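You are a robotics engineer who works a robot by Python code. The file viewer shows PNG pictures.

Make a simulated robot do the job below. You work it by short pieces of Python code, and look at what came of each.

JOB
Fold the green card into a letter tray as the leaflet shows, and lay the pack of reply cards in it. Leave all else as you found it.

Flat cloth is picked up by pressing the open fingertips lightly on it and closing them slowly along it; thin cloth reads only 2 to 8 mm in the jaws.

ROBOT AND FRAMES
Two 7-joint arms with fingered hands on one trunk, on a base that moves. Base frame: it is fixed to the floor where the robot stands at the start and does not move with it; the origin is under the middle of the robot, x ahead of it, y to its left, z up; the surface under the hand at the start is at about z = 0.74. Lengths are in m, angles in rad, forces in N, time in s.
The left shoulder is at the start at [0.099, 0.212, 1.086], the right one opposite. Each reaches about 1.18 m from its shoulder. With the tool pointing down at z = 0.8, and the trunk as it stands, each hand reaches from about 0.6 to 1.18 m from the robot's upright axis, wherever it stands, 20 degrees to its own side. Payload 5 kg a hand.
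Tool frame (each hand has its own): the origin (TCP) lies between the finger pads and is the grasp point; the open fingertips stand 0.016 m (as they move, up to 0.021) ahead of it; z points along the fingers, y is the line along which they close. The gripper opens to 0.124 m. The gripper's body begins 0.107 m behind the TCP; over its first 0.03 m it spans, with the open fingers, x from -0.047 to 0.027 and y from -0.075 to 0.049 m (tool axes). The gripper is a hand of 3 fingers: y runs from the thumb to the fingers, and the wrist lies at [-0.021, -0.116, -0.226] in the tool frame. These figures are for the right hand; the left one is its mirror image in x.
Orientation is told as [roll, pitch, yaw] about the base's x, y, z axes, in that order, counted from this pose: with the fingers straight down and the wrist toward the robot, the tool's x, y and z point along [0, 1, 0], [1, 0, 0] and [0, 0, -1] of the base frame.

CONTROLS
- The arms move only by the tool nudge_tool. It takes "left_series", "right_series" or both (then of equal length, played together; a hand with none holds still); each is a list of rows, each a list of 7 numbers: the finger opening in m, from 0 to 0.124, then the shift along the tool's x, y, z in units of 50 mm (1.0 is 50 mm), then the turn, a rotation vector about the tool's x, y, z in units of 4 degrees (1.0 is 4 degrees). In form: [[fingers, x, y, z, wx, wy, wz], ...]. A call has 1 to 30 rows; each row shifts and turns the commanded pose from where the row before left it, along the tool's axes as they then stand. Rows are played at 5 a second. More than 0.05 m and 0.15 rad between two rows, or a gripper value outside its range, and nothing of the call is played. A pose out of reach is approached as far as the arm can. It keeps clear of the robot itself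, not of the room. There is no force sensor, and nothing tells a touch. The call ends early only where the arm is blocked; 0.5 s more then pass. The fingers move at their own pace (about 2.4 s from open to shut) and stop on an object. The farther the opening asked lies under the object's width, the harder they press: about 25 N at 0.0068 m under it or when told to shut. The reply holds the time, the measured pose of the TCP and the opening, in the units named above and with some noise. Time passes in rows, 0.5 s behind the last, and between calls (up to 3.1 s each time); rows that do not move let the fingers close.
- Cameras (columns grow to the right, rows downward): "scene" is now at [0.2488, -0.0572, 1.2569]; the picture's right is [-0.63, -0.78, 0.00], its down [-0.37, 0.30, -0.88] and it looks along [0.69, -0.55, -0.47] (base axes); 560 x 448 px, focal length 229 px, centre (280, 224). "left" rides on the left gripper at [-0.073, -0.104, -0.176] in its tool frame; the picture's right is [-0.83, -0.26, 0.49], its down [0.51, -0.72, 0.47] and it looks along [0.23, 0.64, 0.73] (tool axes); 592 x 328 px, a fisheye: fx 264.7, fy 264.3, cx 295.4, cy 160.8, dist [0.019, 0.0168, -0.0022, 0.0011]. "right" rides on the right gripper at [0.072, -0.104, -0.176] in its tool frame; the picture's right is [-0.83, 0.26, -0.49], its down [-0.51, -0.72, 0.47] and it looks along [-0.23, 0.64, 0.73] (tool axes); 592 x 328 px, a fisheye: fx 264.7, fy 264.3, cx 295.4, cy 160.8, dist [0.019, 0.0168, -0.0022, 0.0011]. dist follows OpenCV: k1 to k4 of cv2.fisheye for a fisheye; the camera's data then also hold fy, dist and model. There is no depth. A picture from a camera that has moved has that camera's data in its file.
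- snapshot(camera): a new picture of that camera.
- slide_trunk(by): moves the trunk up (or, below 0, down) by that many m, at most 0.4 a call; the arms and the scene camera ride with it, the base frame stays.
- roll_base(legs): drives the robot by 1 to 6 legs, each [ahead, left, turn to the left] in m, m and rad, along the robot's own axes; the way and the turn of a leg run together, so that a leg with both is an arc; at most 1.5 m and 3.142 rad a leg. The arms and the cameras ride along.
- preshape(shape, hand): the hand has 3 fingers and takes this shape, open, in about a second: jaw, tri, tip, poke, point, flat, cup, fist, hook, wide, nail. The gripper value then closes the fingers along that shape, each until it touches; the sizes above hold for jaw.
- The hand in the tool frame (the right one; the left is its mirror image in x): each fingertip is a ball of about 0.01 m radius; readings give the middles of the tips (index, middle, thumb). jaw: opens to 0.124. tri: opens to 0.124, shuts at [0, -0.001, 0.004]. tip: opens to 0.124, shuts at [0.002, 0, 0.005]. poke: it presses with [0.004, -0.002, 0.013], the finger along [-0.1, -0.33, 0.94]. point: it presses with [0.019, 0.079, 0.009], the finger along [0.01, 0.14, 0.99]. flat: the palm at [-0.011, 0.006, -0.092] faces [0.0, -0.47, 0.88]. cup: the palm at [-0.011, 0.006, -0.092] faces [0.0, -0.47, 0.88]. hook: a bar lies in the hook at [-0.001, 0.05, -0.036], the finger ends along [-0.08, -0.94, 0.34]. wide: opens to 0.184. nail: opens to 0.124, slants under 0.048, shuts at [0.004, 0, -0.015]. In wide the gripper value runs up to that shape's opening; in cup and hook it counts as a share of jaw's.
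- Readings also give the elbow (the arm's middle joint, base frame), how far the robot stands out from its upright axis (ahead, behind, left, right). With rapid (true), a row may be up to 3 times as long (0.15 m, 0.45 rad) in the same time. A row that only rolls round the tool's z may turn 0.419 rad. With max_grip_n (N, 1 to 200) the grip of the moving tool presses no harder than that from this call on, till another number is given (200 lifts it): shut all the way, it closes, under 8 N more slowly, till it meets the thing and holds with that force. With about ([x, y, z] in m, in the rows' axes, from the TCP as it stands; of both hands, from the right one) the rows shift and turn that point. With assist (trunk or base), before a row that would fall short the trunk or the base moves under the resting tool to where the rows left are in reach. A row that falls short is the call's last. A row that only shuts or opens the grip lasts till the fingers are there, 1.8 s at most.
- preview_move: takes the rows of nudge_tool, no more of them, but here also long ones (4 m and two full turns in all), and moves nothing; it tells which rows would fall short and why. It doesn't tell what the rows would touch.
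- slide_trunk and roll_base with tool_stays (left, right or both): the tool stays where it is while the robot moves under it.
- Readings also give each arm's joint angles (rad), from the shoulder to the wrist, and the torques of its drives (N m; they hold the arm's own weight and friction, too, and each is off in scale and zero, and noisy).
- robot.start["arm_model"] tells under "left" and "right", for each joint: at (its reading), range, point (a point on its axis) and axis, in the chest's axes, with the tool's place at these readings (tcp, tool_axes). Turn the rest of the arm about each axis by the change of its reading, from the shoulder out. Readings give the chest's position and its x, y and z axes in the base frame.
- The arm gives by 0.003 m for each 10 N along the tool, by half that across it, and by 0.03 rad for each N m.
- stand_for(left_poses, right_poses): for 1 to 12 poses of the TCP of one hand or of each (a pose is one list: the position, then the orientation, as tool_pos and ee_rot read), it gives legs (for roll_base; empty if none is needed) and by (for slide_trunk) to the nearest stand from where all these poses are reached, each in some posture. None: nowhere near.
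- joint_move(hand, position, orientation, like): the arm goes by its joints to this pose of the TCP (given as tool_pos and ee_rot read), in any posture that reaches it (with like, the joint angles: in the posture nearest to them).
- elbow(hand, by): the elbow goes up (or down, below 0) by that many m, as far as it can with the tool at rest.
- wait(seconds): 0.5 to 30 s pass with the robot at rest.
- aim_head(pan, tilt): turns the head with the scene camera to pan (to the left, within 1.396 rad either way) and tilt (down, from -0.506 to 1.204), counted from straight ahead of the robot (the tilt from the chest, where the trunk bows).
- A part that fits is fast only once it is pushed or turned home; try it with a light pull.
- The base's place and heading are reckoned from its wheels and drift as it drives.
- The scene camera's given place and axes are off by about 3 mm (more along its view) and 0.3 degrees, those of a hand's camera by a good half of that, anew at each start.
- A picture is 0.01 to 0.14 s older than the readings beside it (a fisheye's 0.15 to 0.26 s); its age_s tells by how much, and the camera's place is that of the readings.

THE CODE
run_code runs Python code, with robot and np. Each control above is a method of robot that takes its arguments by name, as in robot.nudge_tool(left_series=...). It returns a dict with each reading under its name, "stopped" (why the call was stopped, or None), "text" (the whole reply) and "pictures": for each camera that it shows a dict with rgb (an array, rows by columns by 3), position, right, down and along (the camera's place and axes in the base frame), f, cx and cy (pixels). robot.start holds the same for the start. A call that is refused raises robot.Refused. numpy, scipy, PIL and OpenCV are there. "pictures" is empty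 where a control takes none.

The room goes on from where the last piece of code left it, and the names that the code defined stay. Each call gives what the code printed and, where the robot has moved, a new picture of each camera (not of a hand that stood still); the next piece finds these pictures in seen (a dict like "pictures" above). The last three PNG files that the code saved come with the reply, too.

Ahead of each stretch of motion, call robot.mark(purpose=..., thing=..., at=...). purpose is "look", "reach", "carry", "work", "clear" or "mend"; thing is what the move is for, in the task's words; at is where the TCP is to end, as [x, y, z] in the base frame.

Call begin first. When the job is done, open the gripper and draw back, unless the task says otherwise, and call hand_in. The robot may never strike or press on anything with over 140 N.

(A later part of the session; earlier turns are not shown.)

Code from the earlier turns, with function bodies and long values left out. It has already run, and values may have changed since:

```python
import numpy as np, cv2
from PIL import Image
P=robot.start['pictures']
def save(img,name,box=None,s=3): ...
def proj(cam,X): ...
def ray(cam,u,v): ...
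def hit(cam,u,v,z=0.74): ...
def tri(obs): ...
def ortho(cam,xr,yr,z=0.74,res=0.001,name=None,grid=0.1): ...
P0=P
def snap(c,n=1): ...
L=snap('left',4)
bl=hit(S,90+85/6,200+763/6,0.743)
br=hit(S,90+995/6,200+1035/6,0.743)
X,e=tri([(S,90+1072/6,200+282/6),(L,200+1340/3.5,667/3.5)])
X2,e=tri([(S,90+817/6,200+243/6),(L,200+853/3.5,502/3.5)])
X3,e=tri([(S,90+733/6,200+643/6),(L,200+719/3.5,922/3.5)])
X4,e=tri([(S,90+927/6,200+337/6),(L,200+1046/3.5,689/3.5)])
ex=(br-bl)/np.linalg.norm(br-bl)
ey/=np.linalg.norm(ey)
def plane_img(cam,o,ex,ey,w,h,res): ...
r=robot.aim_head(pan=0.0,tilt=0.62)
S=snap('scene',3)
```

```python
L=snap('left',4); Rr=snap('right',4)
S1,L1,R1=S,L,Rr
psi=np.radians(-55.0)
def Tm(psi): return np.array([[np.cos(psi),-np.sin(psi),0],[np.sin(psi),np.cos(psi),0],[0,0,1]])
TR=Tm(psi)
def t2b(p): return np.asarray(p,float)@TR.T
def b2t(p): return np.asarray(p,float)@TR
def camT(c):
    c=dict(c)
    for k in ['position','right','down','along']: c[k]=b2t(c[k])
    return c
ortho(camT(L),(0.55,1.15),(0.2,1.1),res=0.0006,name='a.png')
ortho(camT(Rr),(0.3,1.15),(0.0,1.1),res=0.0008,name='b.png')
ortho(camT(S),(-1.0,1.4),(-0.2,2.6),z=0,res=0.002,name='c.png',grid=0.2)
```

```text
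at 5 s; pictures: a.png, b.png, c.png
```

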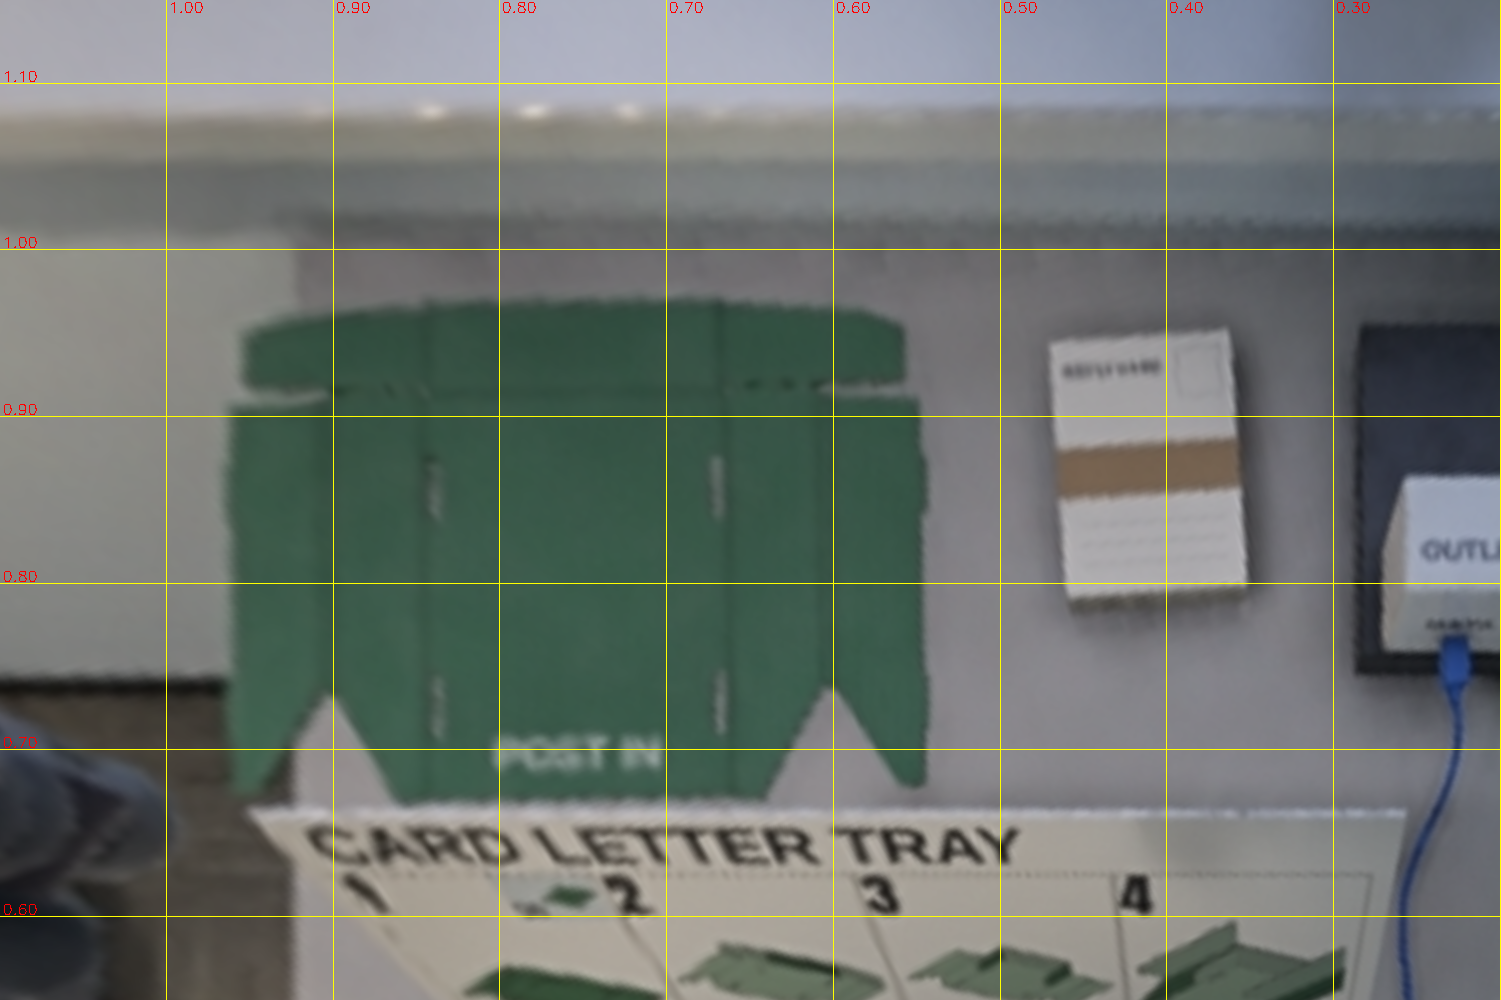

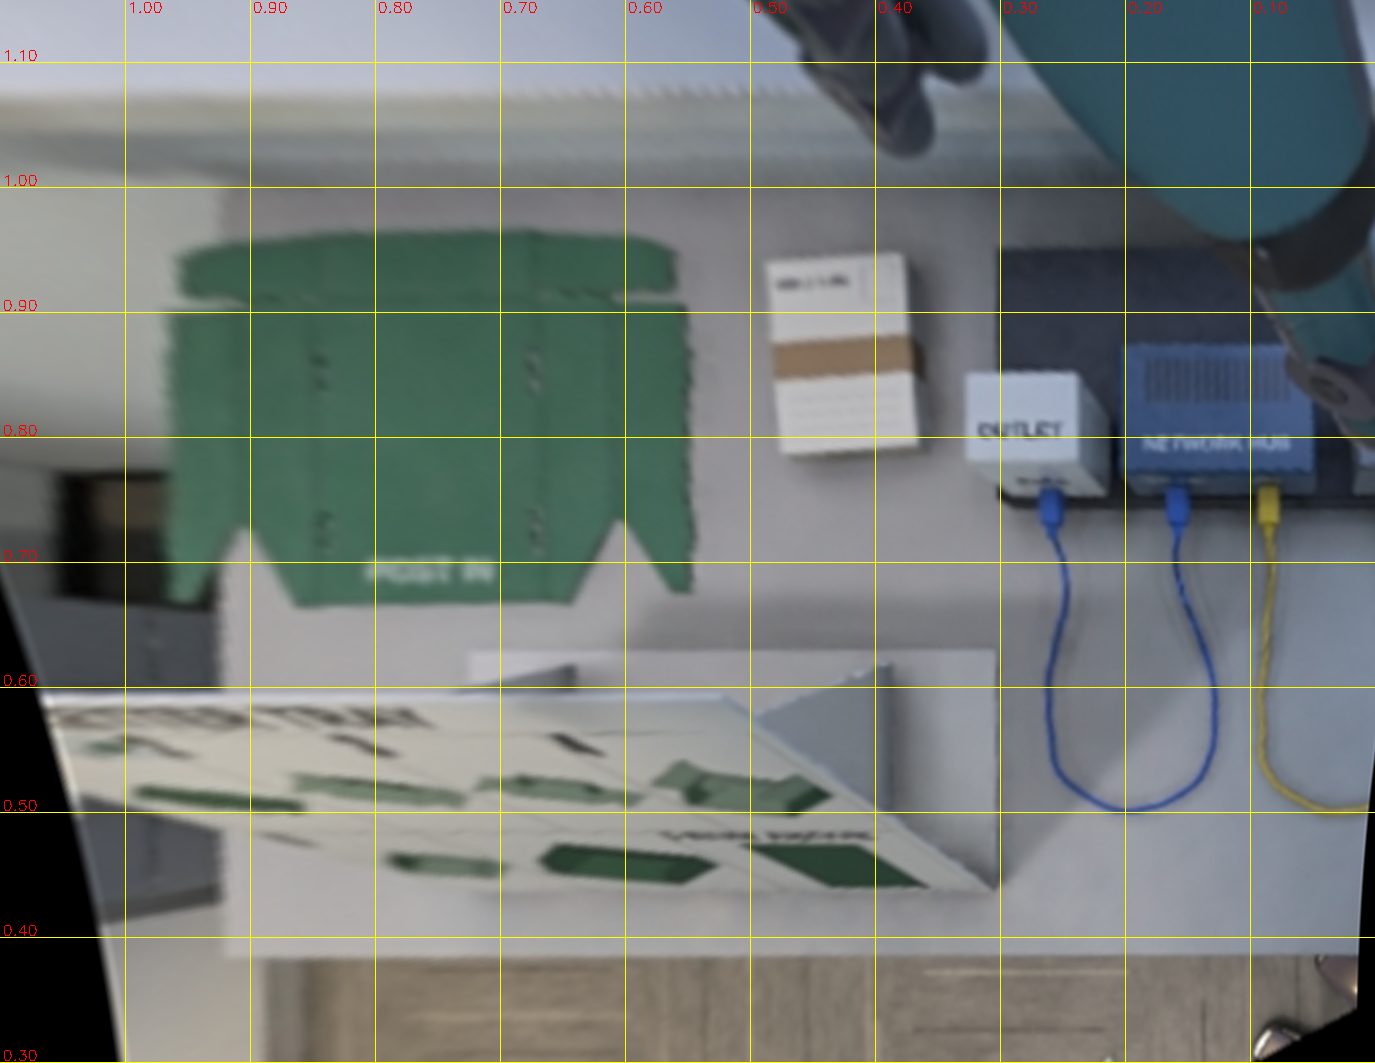

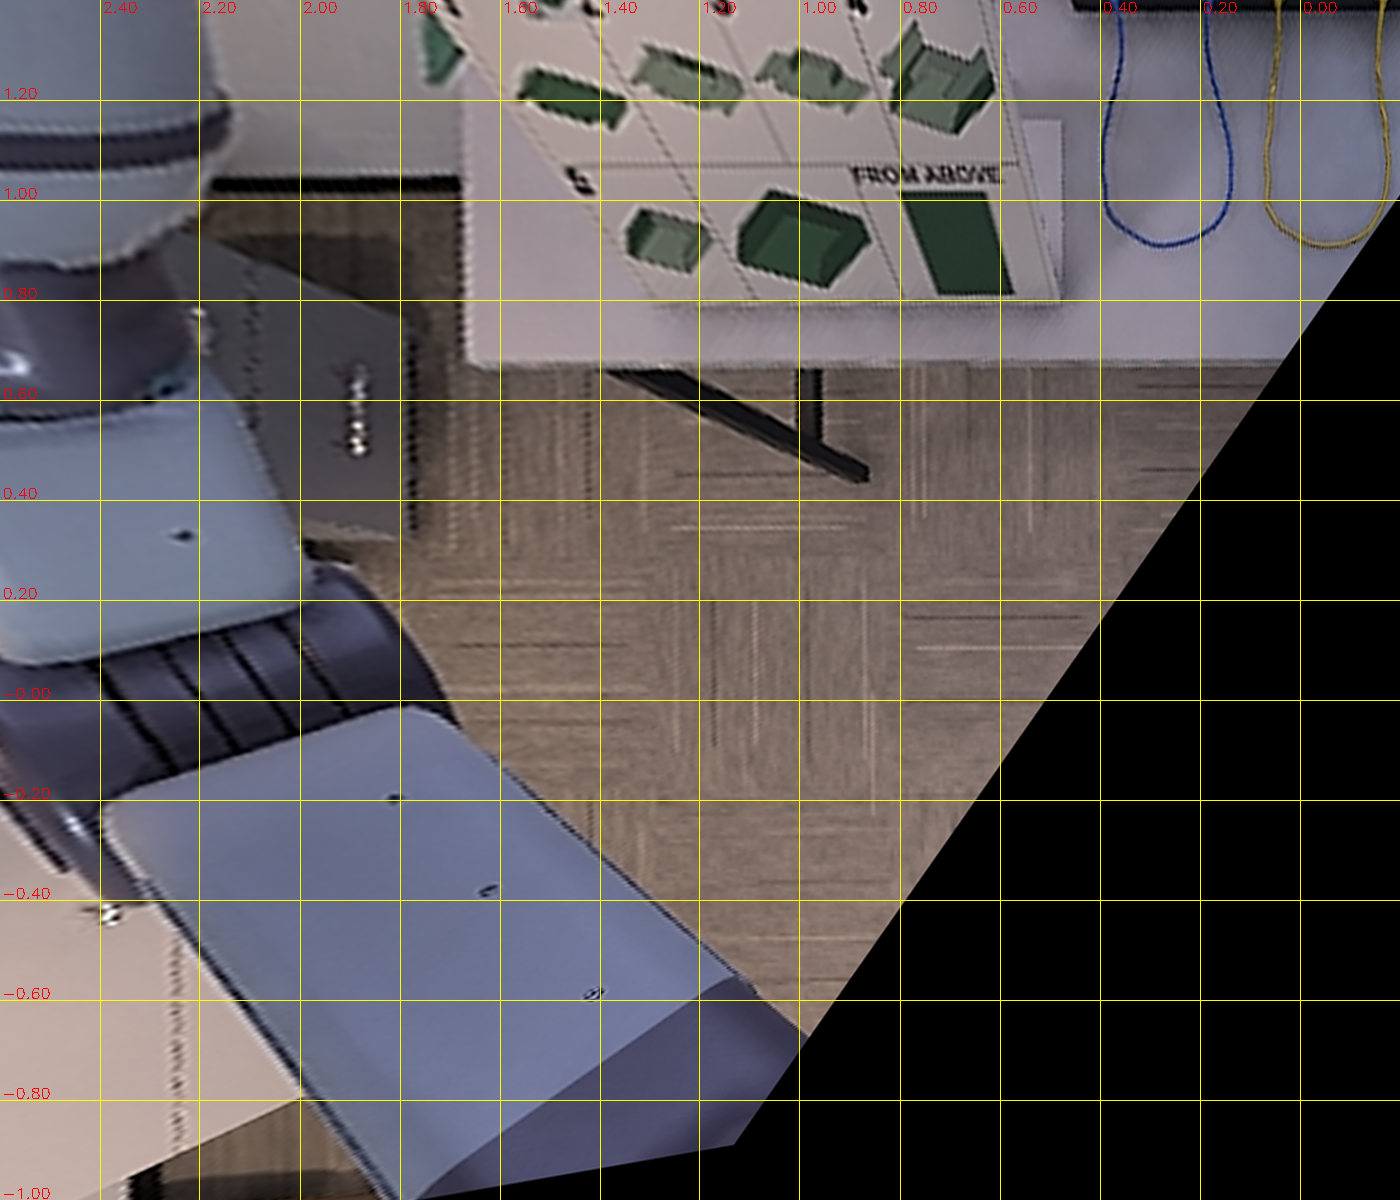

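```python
save(L['rgb'],'a.png',(270,0,592,230),4.5)
save(Rr['rgb'],'b.png',(60,0,380,200),4.5)
save(S['rgb'],'c.png',(220,130,460,330),6)
for c in (S,L,Rr): print(b2t(c['position']))
```

```text
[0.08056293 0.11523014 1.5465    ]
[0.48129273 0.36848084 1.4142    ]
[0.58412723 0.04792564 1.3078    ]
at 5 s; pictures: a.png, b.png, c.png
```

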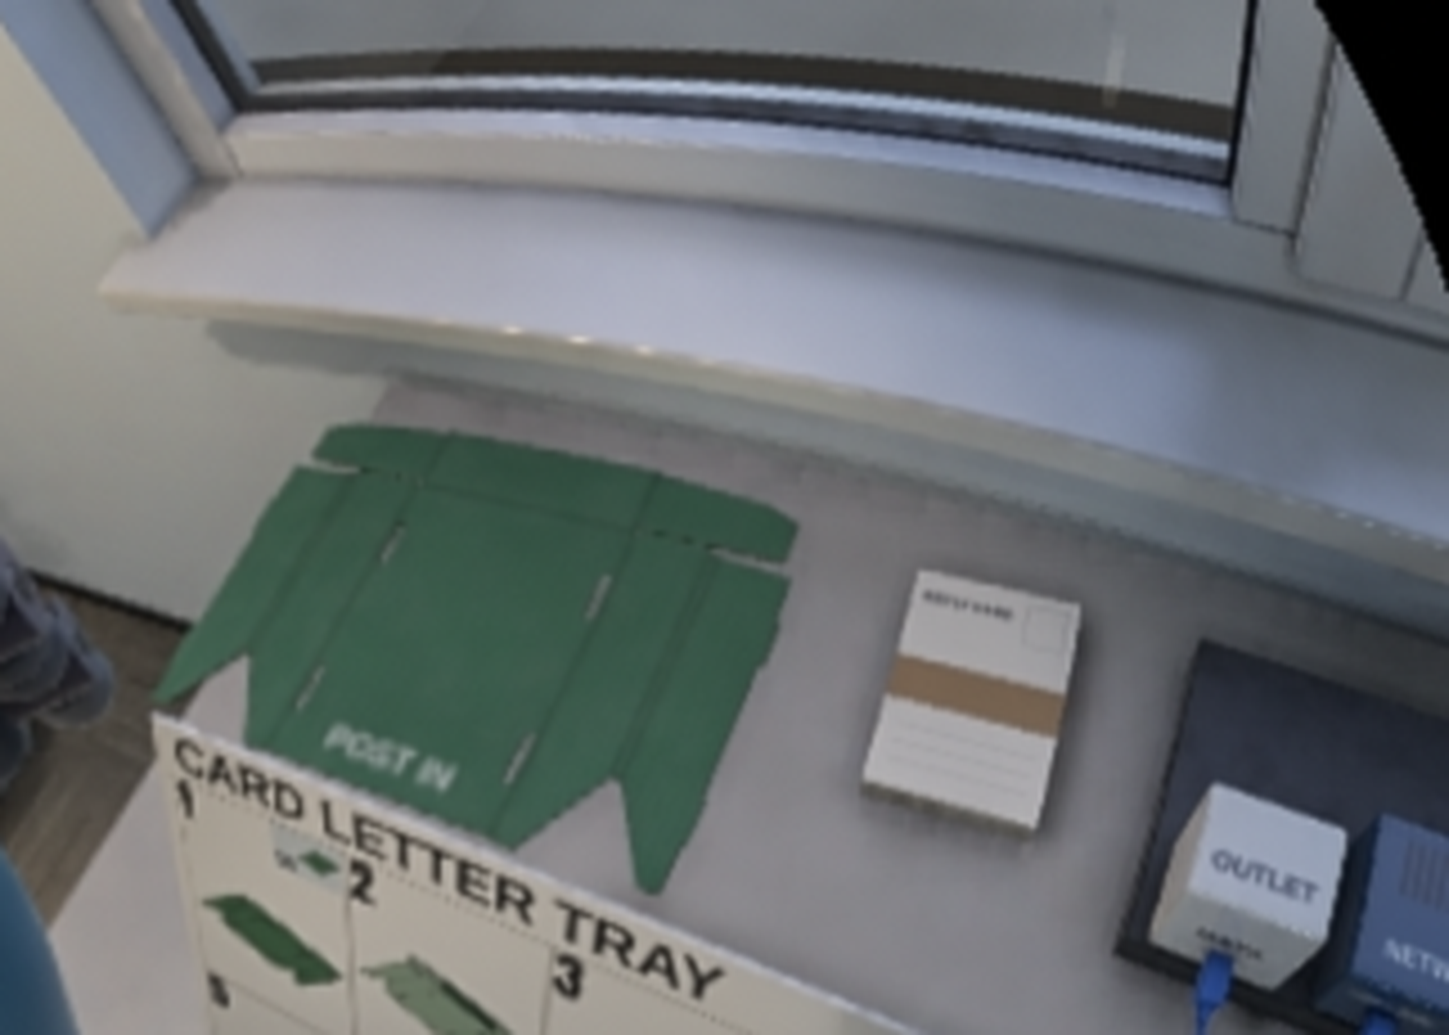

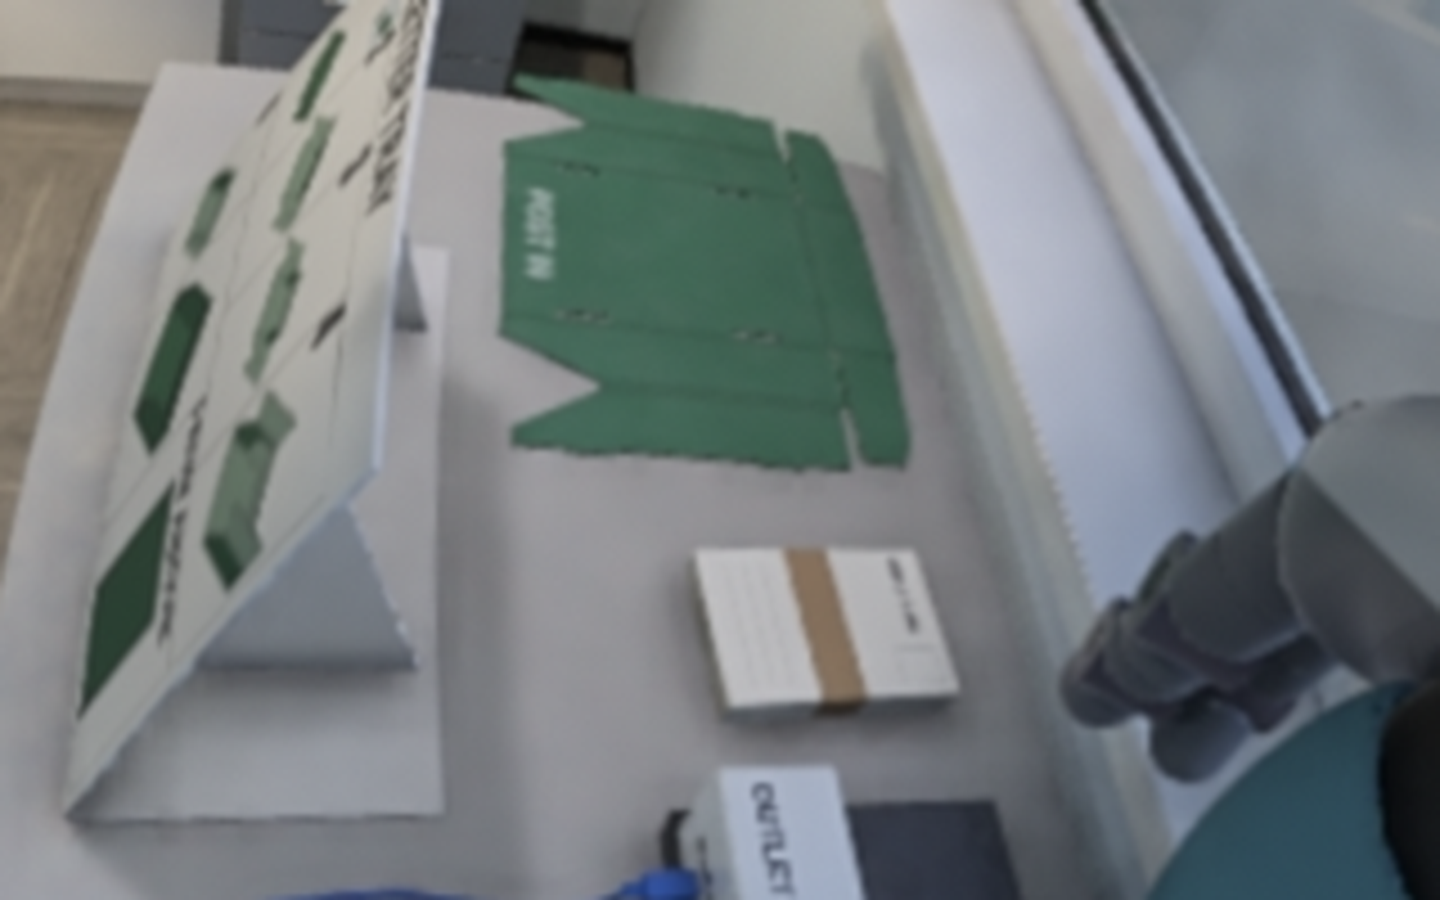

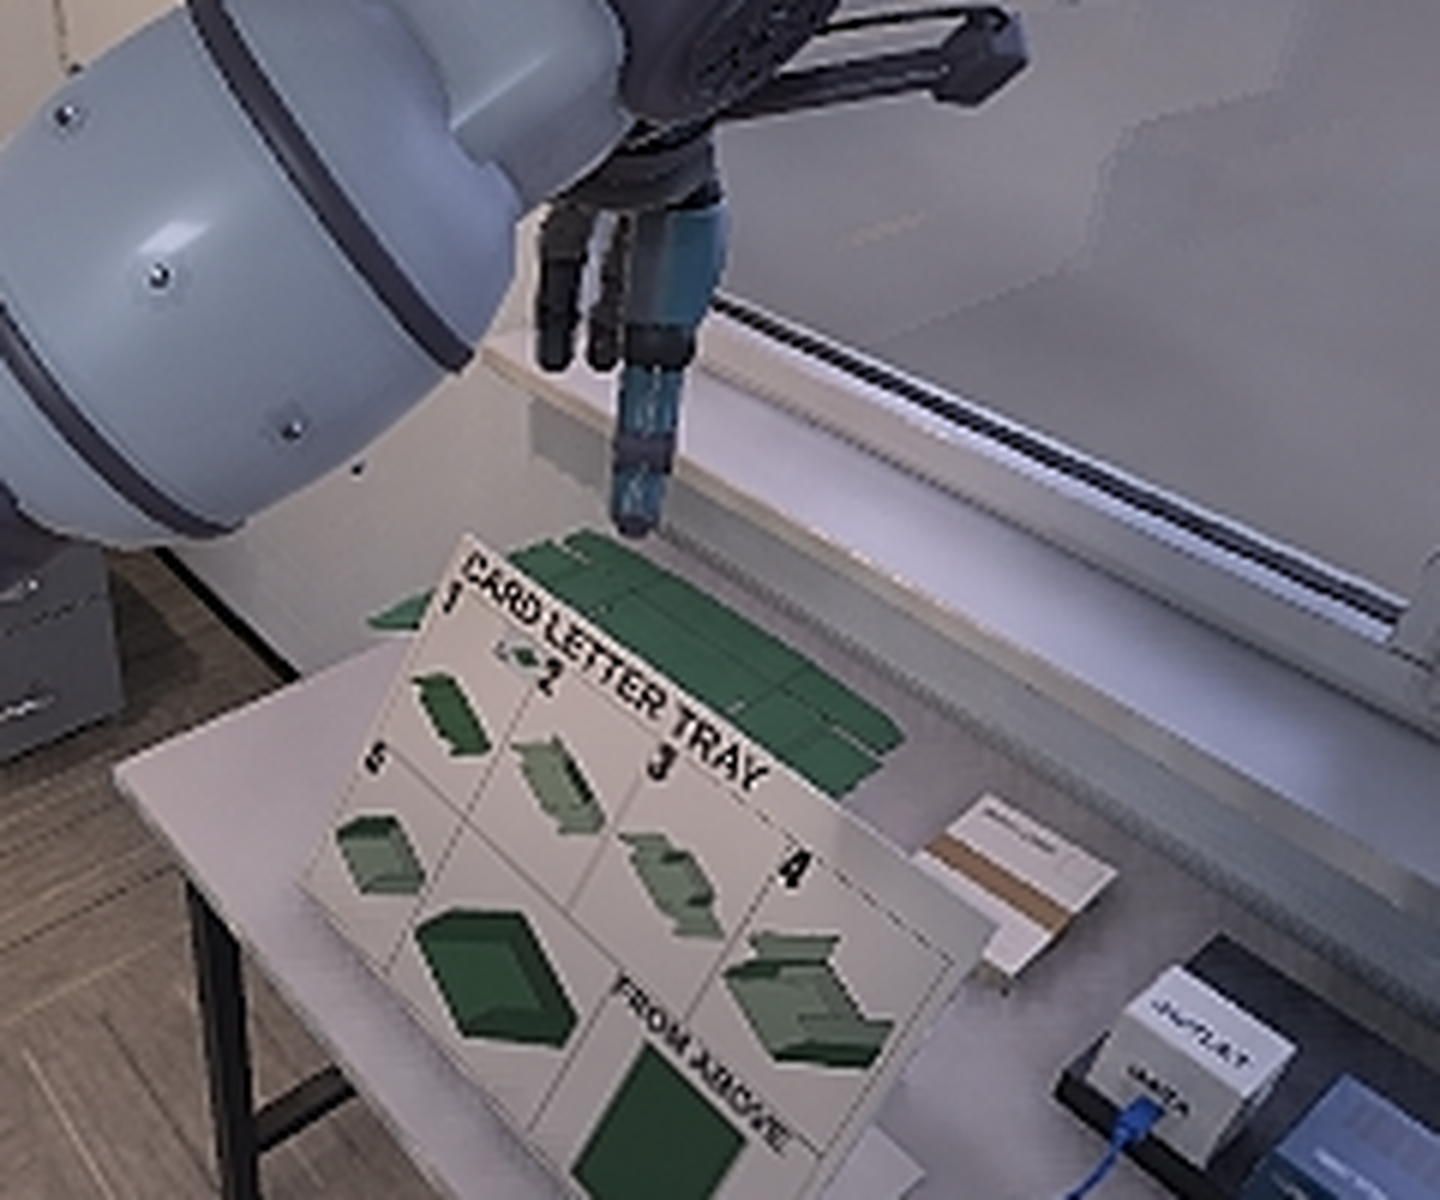

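```python
LT,RT,ST=camT(L),camT(Rr),camT(S); L0=camT(P0['left']); R0=camT(P0['right']); S0=camT(P0['scene'])
l=lambda u,v:(LT,270+u/4.5-.5,v/4.5-.5)
rr=lambda u,v:(RT,60+u/4.5-.5,v/4.5-.5)
s=lambda u,v:(ST,220+u/6-.5,130+v/6-.5)
l0=lambda u,v:(L0,200+u/3.5-.5,v/3.5-.5)
np.set_printoptions(precision=4,suppress=True,linewidth=160)
def T(n,*o):
    X,e=tri(o); print(n,X,[list(i) for i in e])
T('sill corner',l(100,288),l0(185,40),s(483,345))
T('reveal bottom front',l(150,237),)if 0 else None
T('leaflet TL',l(153,712),l0(52,243),s(468,535))
T('leaflet TR',s(997,928),rr(378,465))
T('table FL',s(113,770),rr(163,62))
T('pack BL',l(918,570),rr(913,549),s(990,795),l0(962,178))
T('pack BR',l(1081,602),rr(960,693),s(1117,872),l0(1141,199))
T('pack FL',l(864,783),rr(695,549))
T('pack FR',l(1036,827),rr(728,708),s(1010,978))
T('R ear tip low',l(789,560),rr(862,463),s(882,757),l0(826,192))
T('R flap back',l(791,577),rr(850,470),s(884,765),l0(829,204))
T('back R top',l(657,474),rr(896,355),s(806,657),l0(694,132))
T('back L top',l(448,432),rr(845,211),l0(497,127))
T('L flap back',l(297,466),rr(773,121),s(549,541),l0(353,173))
T('L ear tip low',l(313,457),rr(785,131),s(565,541),l0(369,163))
T('R notch',l(617,778),rr(600,385))
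T('L notch',l(248,652),rr(585,124))
T('R flap tip',l(648,893),rr(511,440))
T('L flap tip',l(160,700),rr(514,84),s(370,625))
T('R wall front',l(515,848),rr(500,332))
T('window glass corner',l(1228,183),s(1392,643))
print(hit(LT,*l(150,237)[1:],z=0.9),hit(LT,*l(240,178)[1:],z=0.9))
```

```text
sill corner [0.9742 1.1602 0.8669] [[np.float64(-0.2), np.float64(-0.5)], [np.float64(-0.2), np.float64(-0.1)], [np.float64(-0.1), np.float64(0.4)]]
leaflet TL [0.5928 0.7206 1.007 ] [[np.float64(0.1), np.float64(-0.4)], [np.float64(-0.7), np.float64(-1.7)], [np.float64(-0.3), np.float64(0.7)]]
leaflet TR [0.5899 0.2998 1.0109] [[np.float64(0.1), np.float64(0.6)], [np.float64(0.5), np.float64(-1.1)]]
table FL [0.3864 0.9134 0.7462] [[np.float64(-0.0), np.float64(0.3)], [np.float64(0.3), np.float64(-0.4)]]
pack BL [0.9216 0.4649 0.7732] [[np.float64(0.4), np.float64(0.0)], [np.float64(0.6), np.float64(-0.5)], [np.float64(-0.8), np.float64(0.9)], [np.float64(0.1), np.float64(-1.7)]]
pack BR [0.9318 0.3628 0.7712] [[np.float64(0.2), np.float64(0.5)], [np.float64(1.1), np.float64(-1.0)], [np.float64(-0.5), np.float64(1.0)], [np.float64(0.1), np.float64(-1.3)]]
pack FL [0.7767 0.454  0.7694] [[np.float64(0.0), np.float64(-0.1)], [np.float64(-0.1), np.float64(-0.0)]]
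pack FR [0.7848 0.3515 0.7719] [[np.float64(0.5), np.float64(0.3)], [np.float64(1.0), np.float64(-1.4)], [np.float64(-0.2), np.float64(0.7)]]
R ear tip low [0.9126 0.5508 0.7535] [[np.float64(-0.0), np.float64(1.1)], [np.float64(1.0), np.float64(-0.5)], [np.float64(-0.0), np.float64(0.7)], [np.float64(-0.8), np.float64(-1.3)]]
R flap back [0.9026 0.5445 0.7535] [[np.float64(0.4), np.float64(0.6)], [np.float64(1.1), np.float64(-0.8)], [np.float64(-0.6), np.float64(0.9)], [np.float64(-0.1), np.float64(-1.4)]]
back R top [0.9601 0.6652 0.7534] [[np.float64(-0.3), np.float64(-0.4)], [np.float64(0.4), np.float64(-0.7)], [np.float64(0.8), np.float64(1.8)], [np.float64(-2.5), np.float64(-1.3)]]
back L top [0.9502 0.8294 0.7556] [[np.float64(0.8), np.float64(1.6)], [np.float64(1.6), np.float64(-0.1)], [np.float64(-1.9), np.float64(-0.0)]]
L flap back [0.8994 0.9525 0.7498] [[np.float64(0.0), np.float64(0.1)], [np.float64(0.7), np.float64(-0.2)], [np.float64(-0.1), np.float64(0.7)], [np.float64(-0.8), np.float64(-0.6)]]
L ear tip low [0.9102 0.9409 0.7511] [[np.float64(0.2), np.float64(0.1)], [np.float64(1.0), np.float64(-0.5)], [np.float64(-0.2), np.float64(0.8)], [np.float64(-0.9), np.float64(-0.4)]]
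R notch [0.7341 0.5986 0.7489] [[np.float64(-0.1), np.float64(0.5)], [np.float64(0.5), np.float64(-0.2)]]
L notch [0.7302 0.896  0.7476] [[np.float64(-0.1), np.float64(0.8)], [np.float64(0.7), np.float64(-0.2)]]
R flap tip [0.6762 0.5507 0.7424] [[np.float64(-0.1), np.float64(0.5)], [np.float64(0.4), np.float64(-0.2)]]
L flap tip [0.6714 0.9459 0.7468] [[np.float64(-0.3), np.float64(0.5)], [np.float64(1.2), np.float64(-1.0)], [np.float64(0.0), np.float64(0.8)]]
R wall front [0.6678 0.6367 0.7505] [[np.float64(-0.1), np.float64(0.7)], [np.float64(0.6), np.float64(-0.2)]]
window glass corner [1.1343 0.322  0.9287] [[np.float64(-0.3), np.float64(0.7)], [np.float64(0.4), np.float64(-0.3)]]
[1.0041 1.0965 0.9   ] [1.0803 1.0458 0.9   ]
at 5 s; pictures: none, as the robot has not moved
```

```python
robot.mark(purpose="look",thing="floor on the way to the table's left corner",at=[0.683,-0.109,1.237])
r=robot.aim_head(pan=1.0,tilt=0.95)
S2=snap('scene',2); print({k:v for k,v in S2.items() if k!='rgb'})
save(S2['rgb'],'a.png',None,2.5)
ortho(camT(S2),(-1.4,1.0),(-0.6,2.2),z=0,res=0.002,name='b.png',grid=0.2)
save(Rr['rgb'],'c.png',(0,180,200,328),5)
```

```text
{'position': array([0.0922, 0.0612, 1.5198]), 'right': array([ 0.8409, -0.5412,  0.    ]), 'down': array([-0.4396, -0.683 , -0.5833]), 'along': array([ 0.3157,  0.4905, -0.8122]), 'f': 228.6, 'cx': 280.0, 'cy': 224.0, 'age_s': 0.045}
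at 7 s; pictures: scene, a.png, b.png, c.png
```

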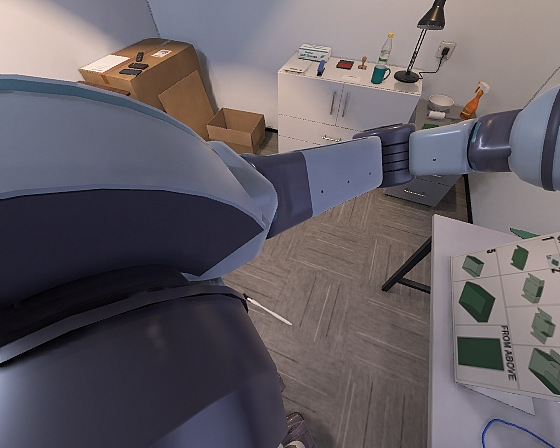

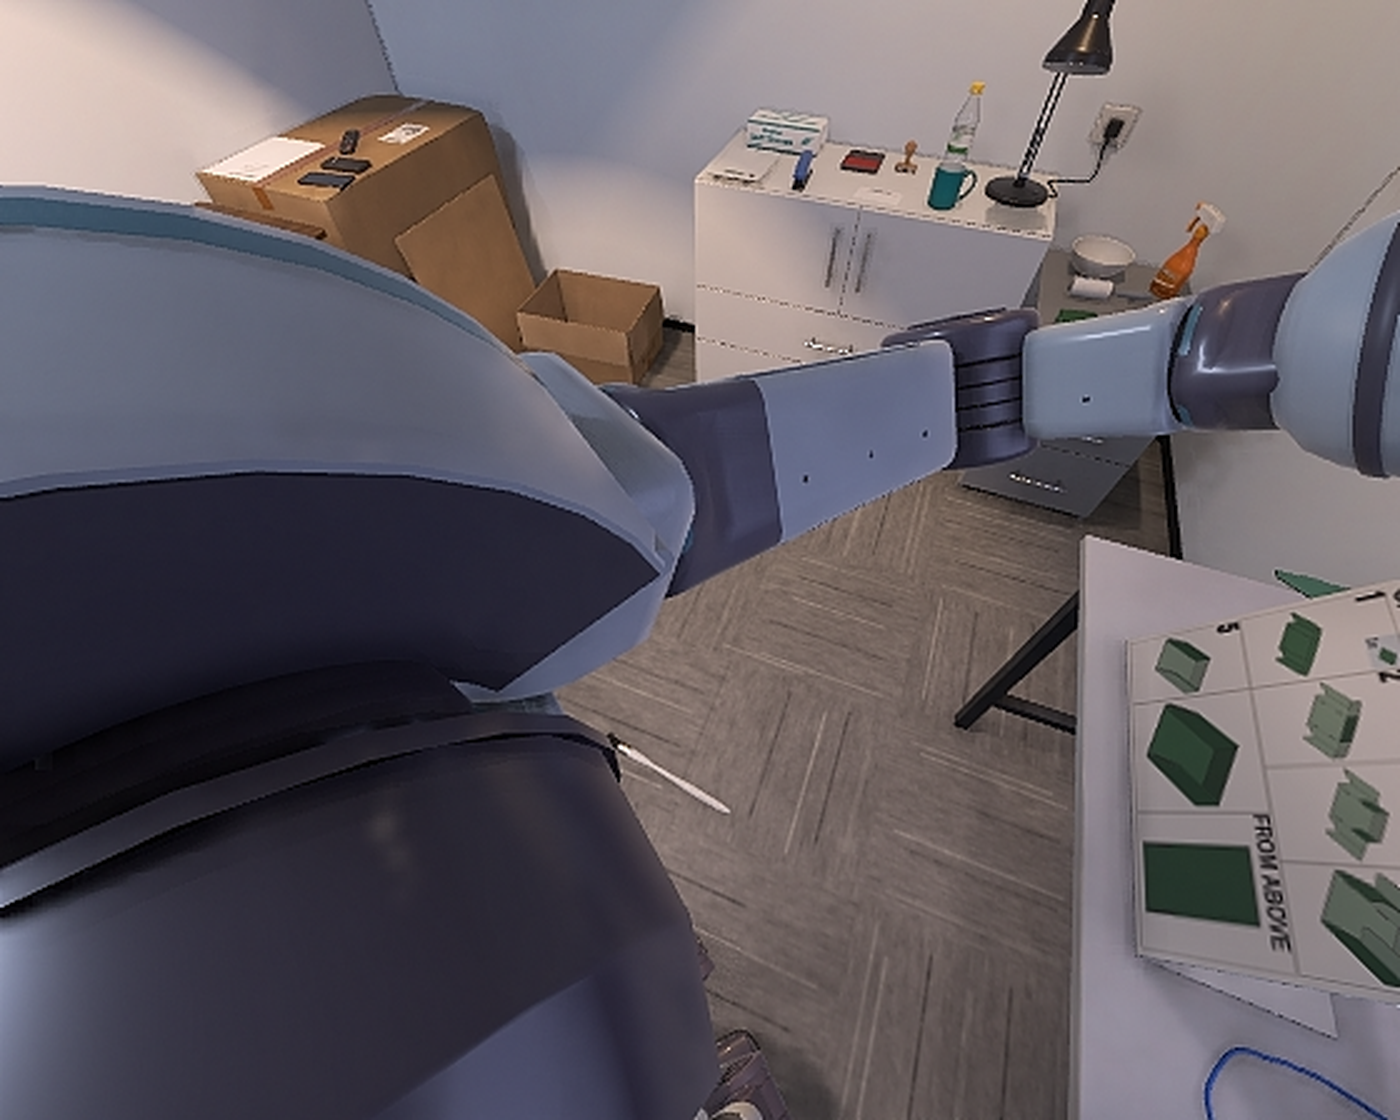

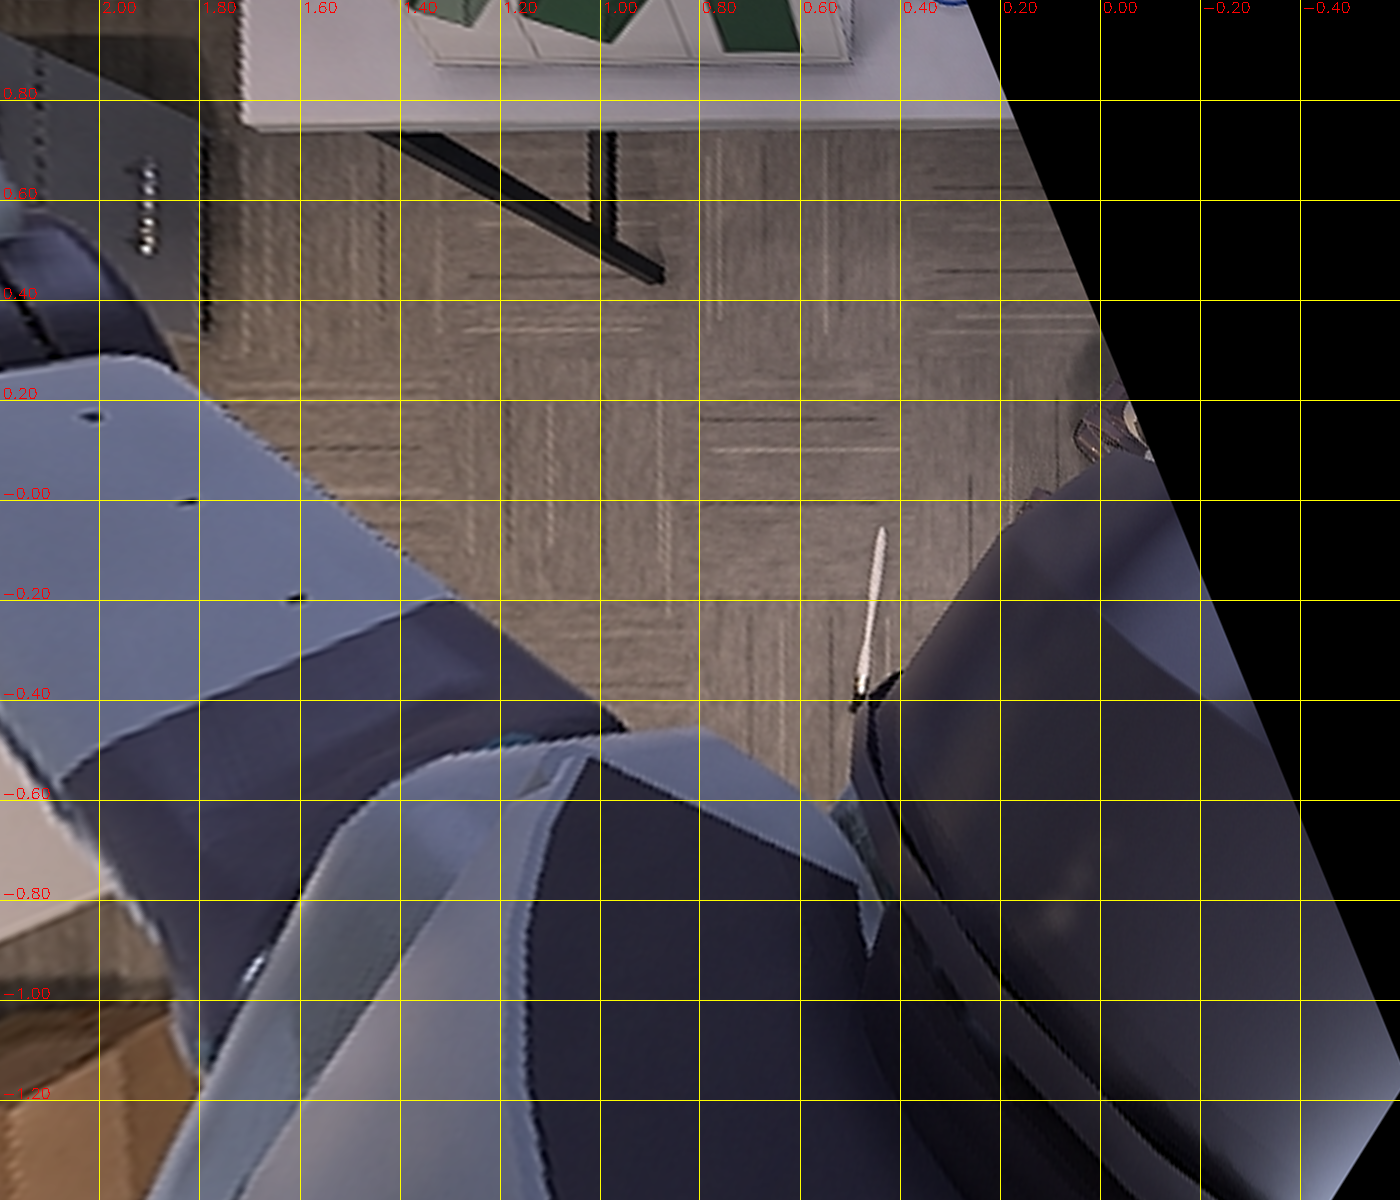

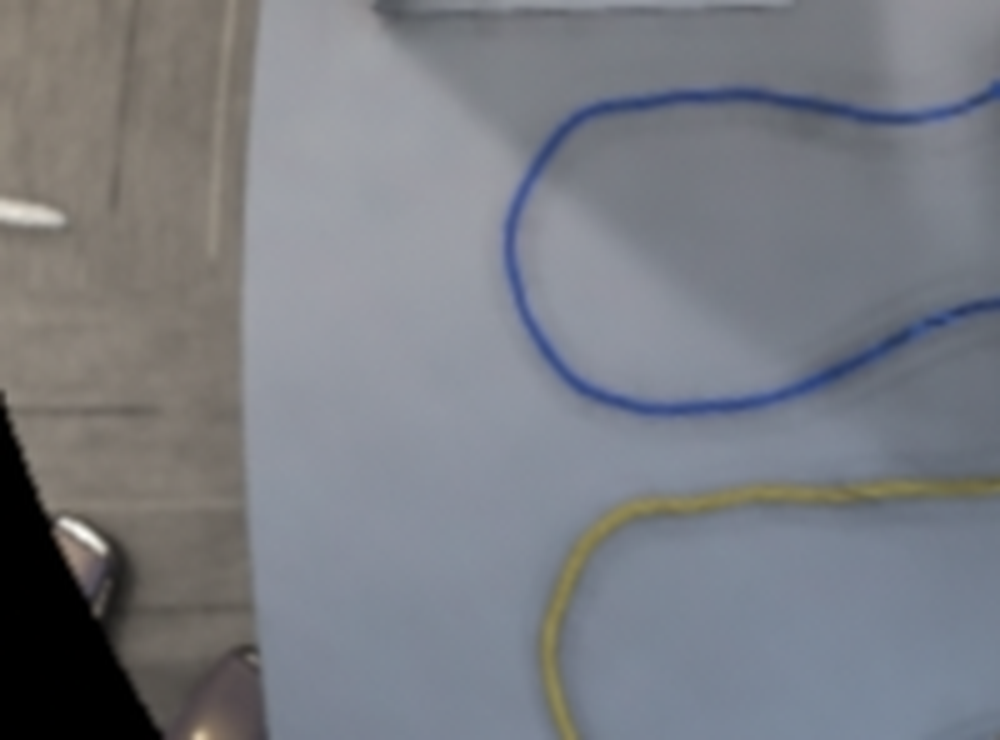

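```python
X,e=tri([(S2,730/2.5-.5,812/2.5-.5),(Rr,66/5-.5,180+218/5-.5)]); print('tip base frame',X,e)
S2=snap('scene',6)
save(S2['rgb'],'a.png',(220,270,320,350),12)
Rr=snap('right',4)
save(Rr['rgb'],'b.png',(0,190,70,260),12)
```

```text
tip base frame [0.322  0.29   0.0142] [array([-0.2,  0.5]), array([ 0. , -0.7])]
at 7 s; pictures: a.png, b.png
```

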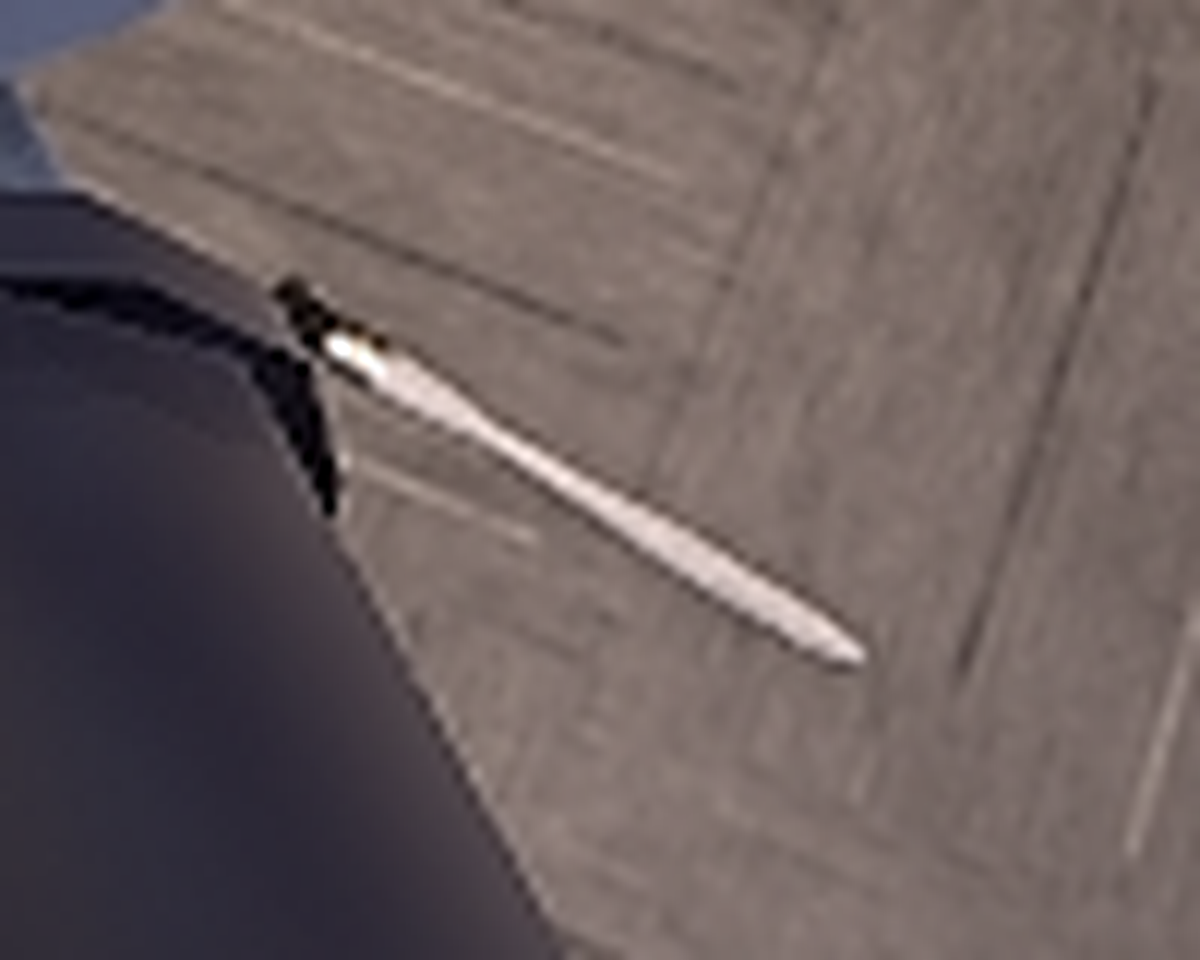

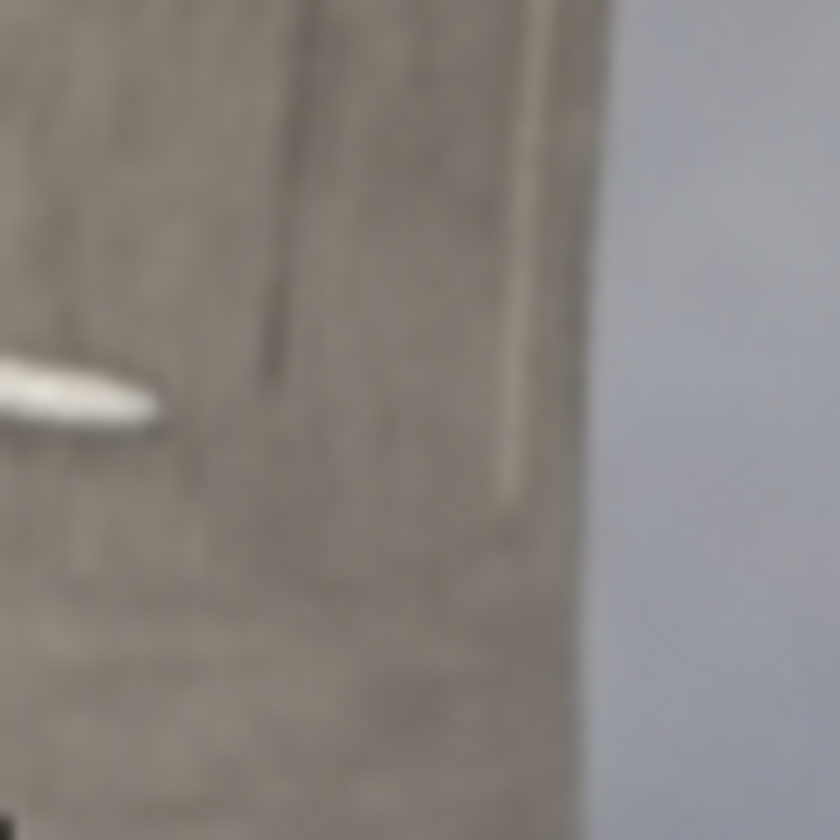

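```python
robot.mark(purpose="look",thing="own base and the brush on the floor",at=[0.683,-0.109,1.237])
r=robot.aim_head(pan=0.0,tilt=1.2)
S3=snap('scene',3); print({k:v for k,v in S3.items() if k!='rgb'})
save(S3['rgb'],'a.png',None,2.5)
ortho(S3,(-0.5,0.7),(-0.7,0.7),z=0,res=0.0012,name='b.png',grid=0.1)
ortho(Rr,(-0.5,0.7),(-0.7,0.7),z=0,res=0.0012,name='c.png',grid=0.1)
```

```text
{'position': array([ 0.1087, -0.0001,  1.5036]), 'right': array([-0.0011, -1.    ,  0.    ]), 'down': array([-0.9319,  0.0011, -0.3627]), 'along': array([ 0.3627, -0.0004, -0.9319]), 'f': 228.6, 'cx': 280.0, 'cy': 224.0, 'age_s': 0.02}
at 9 s; pictures: scene, a.png, b.png, c.png
```

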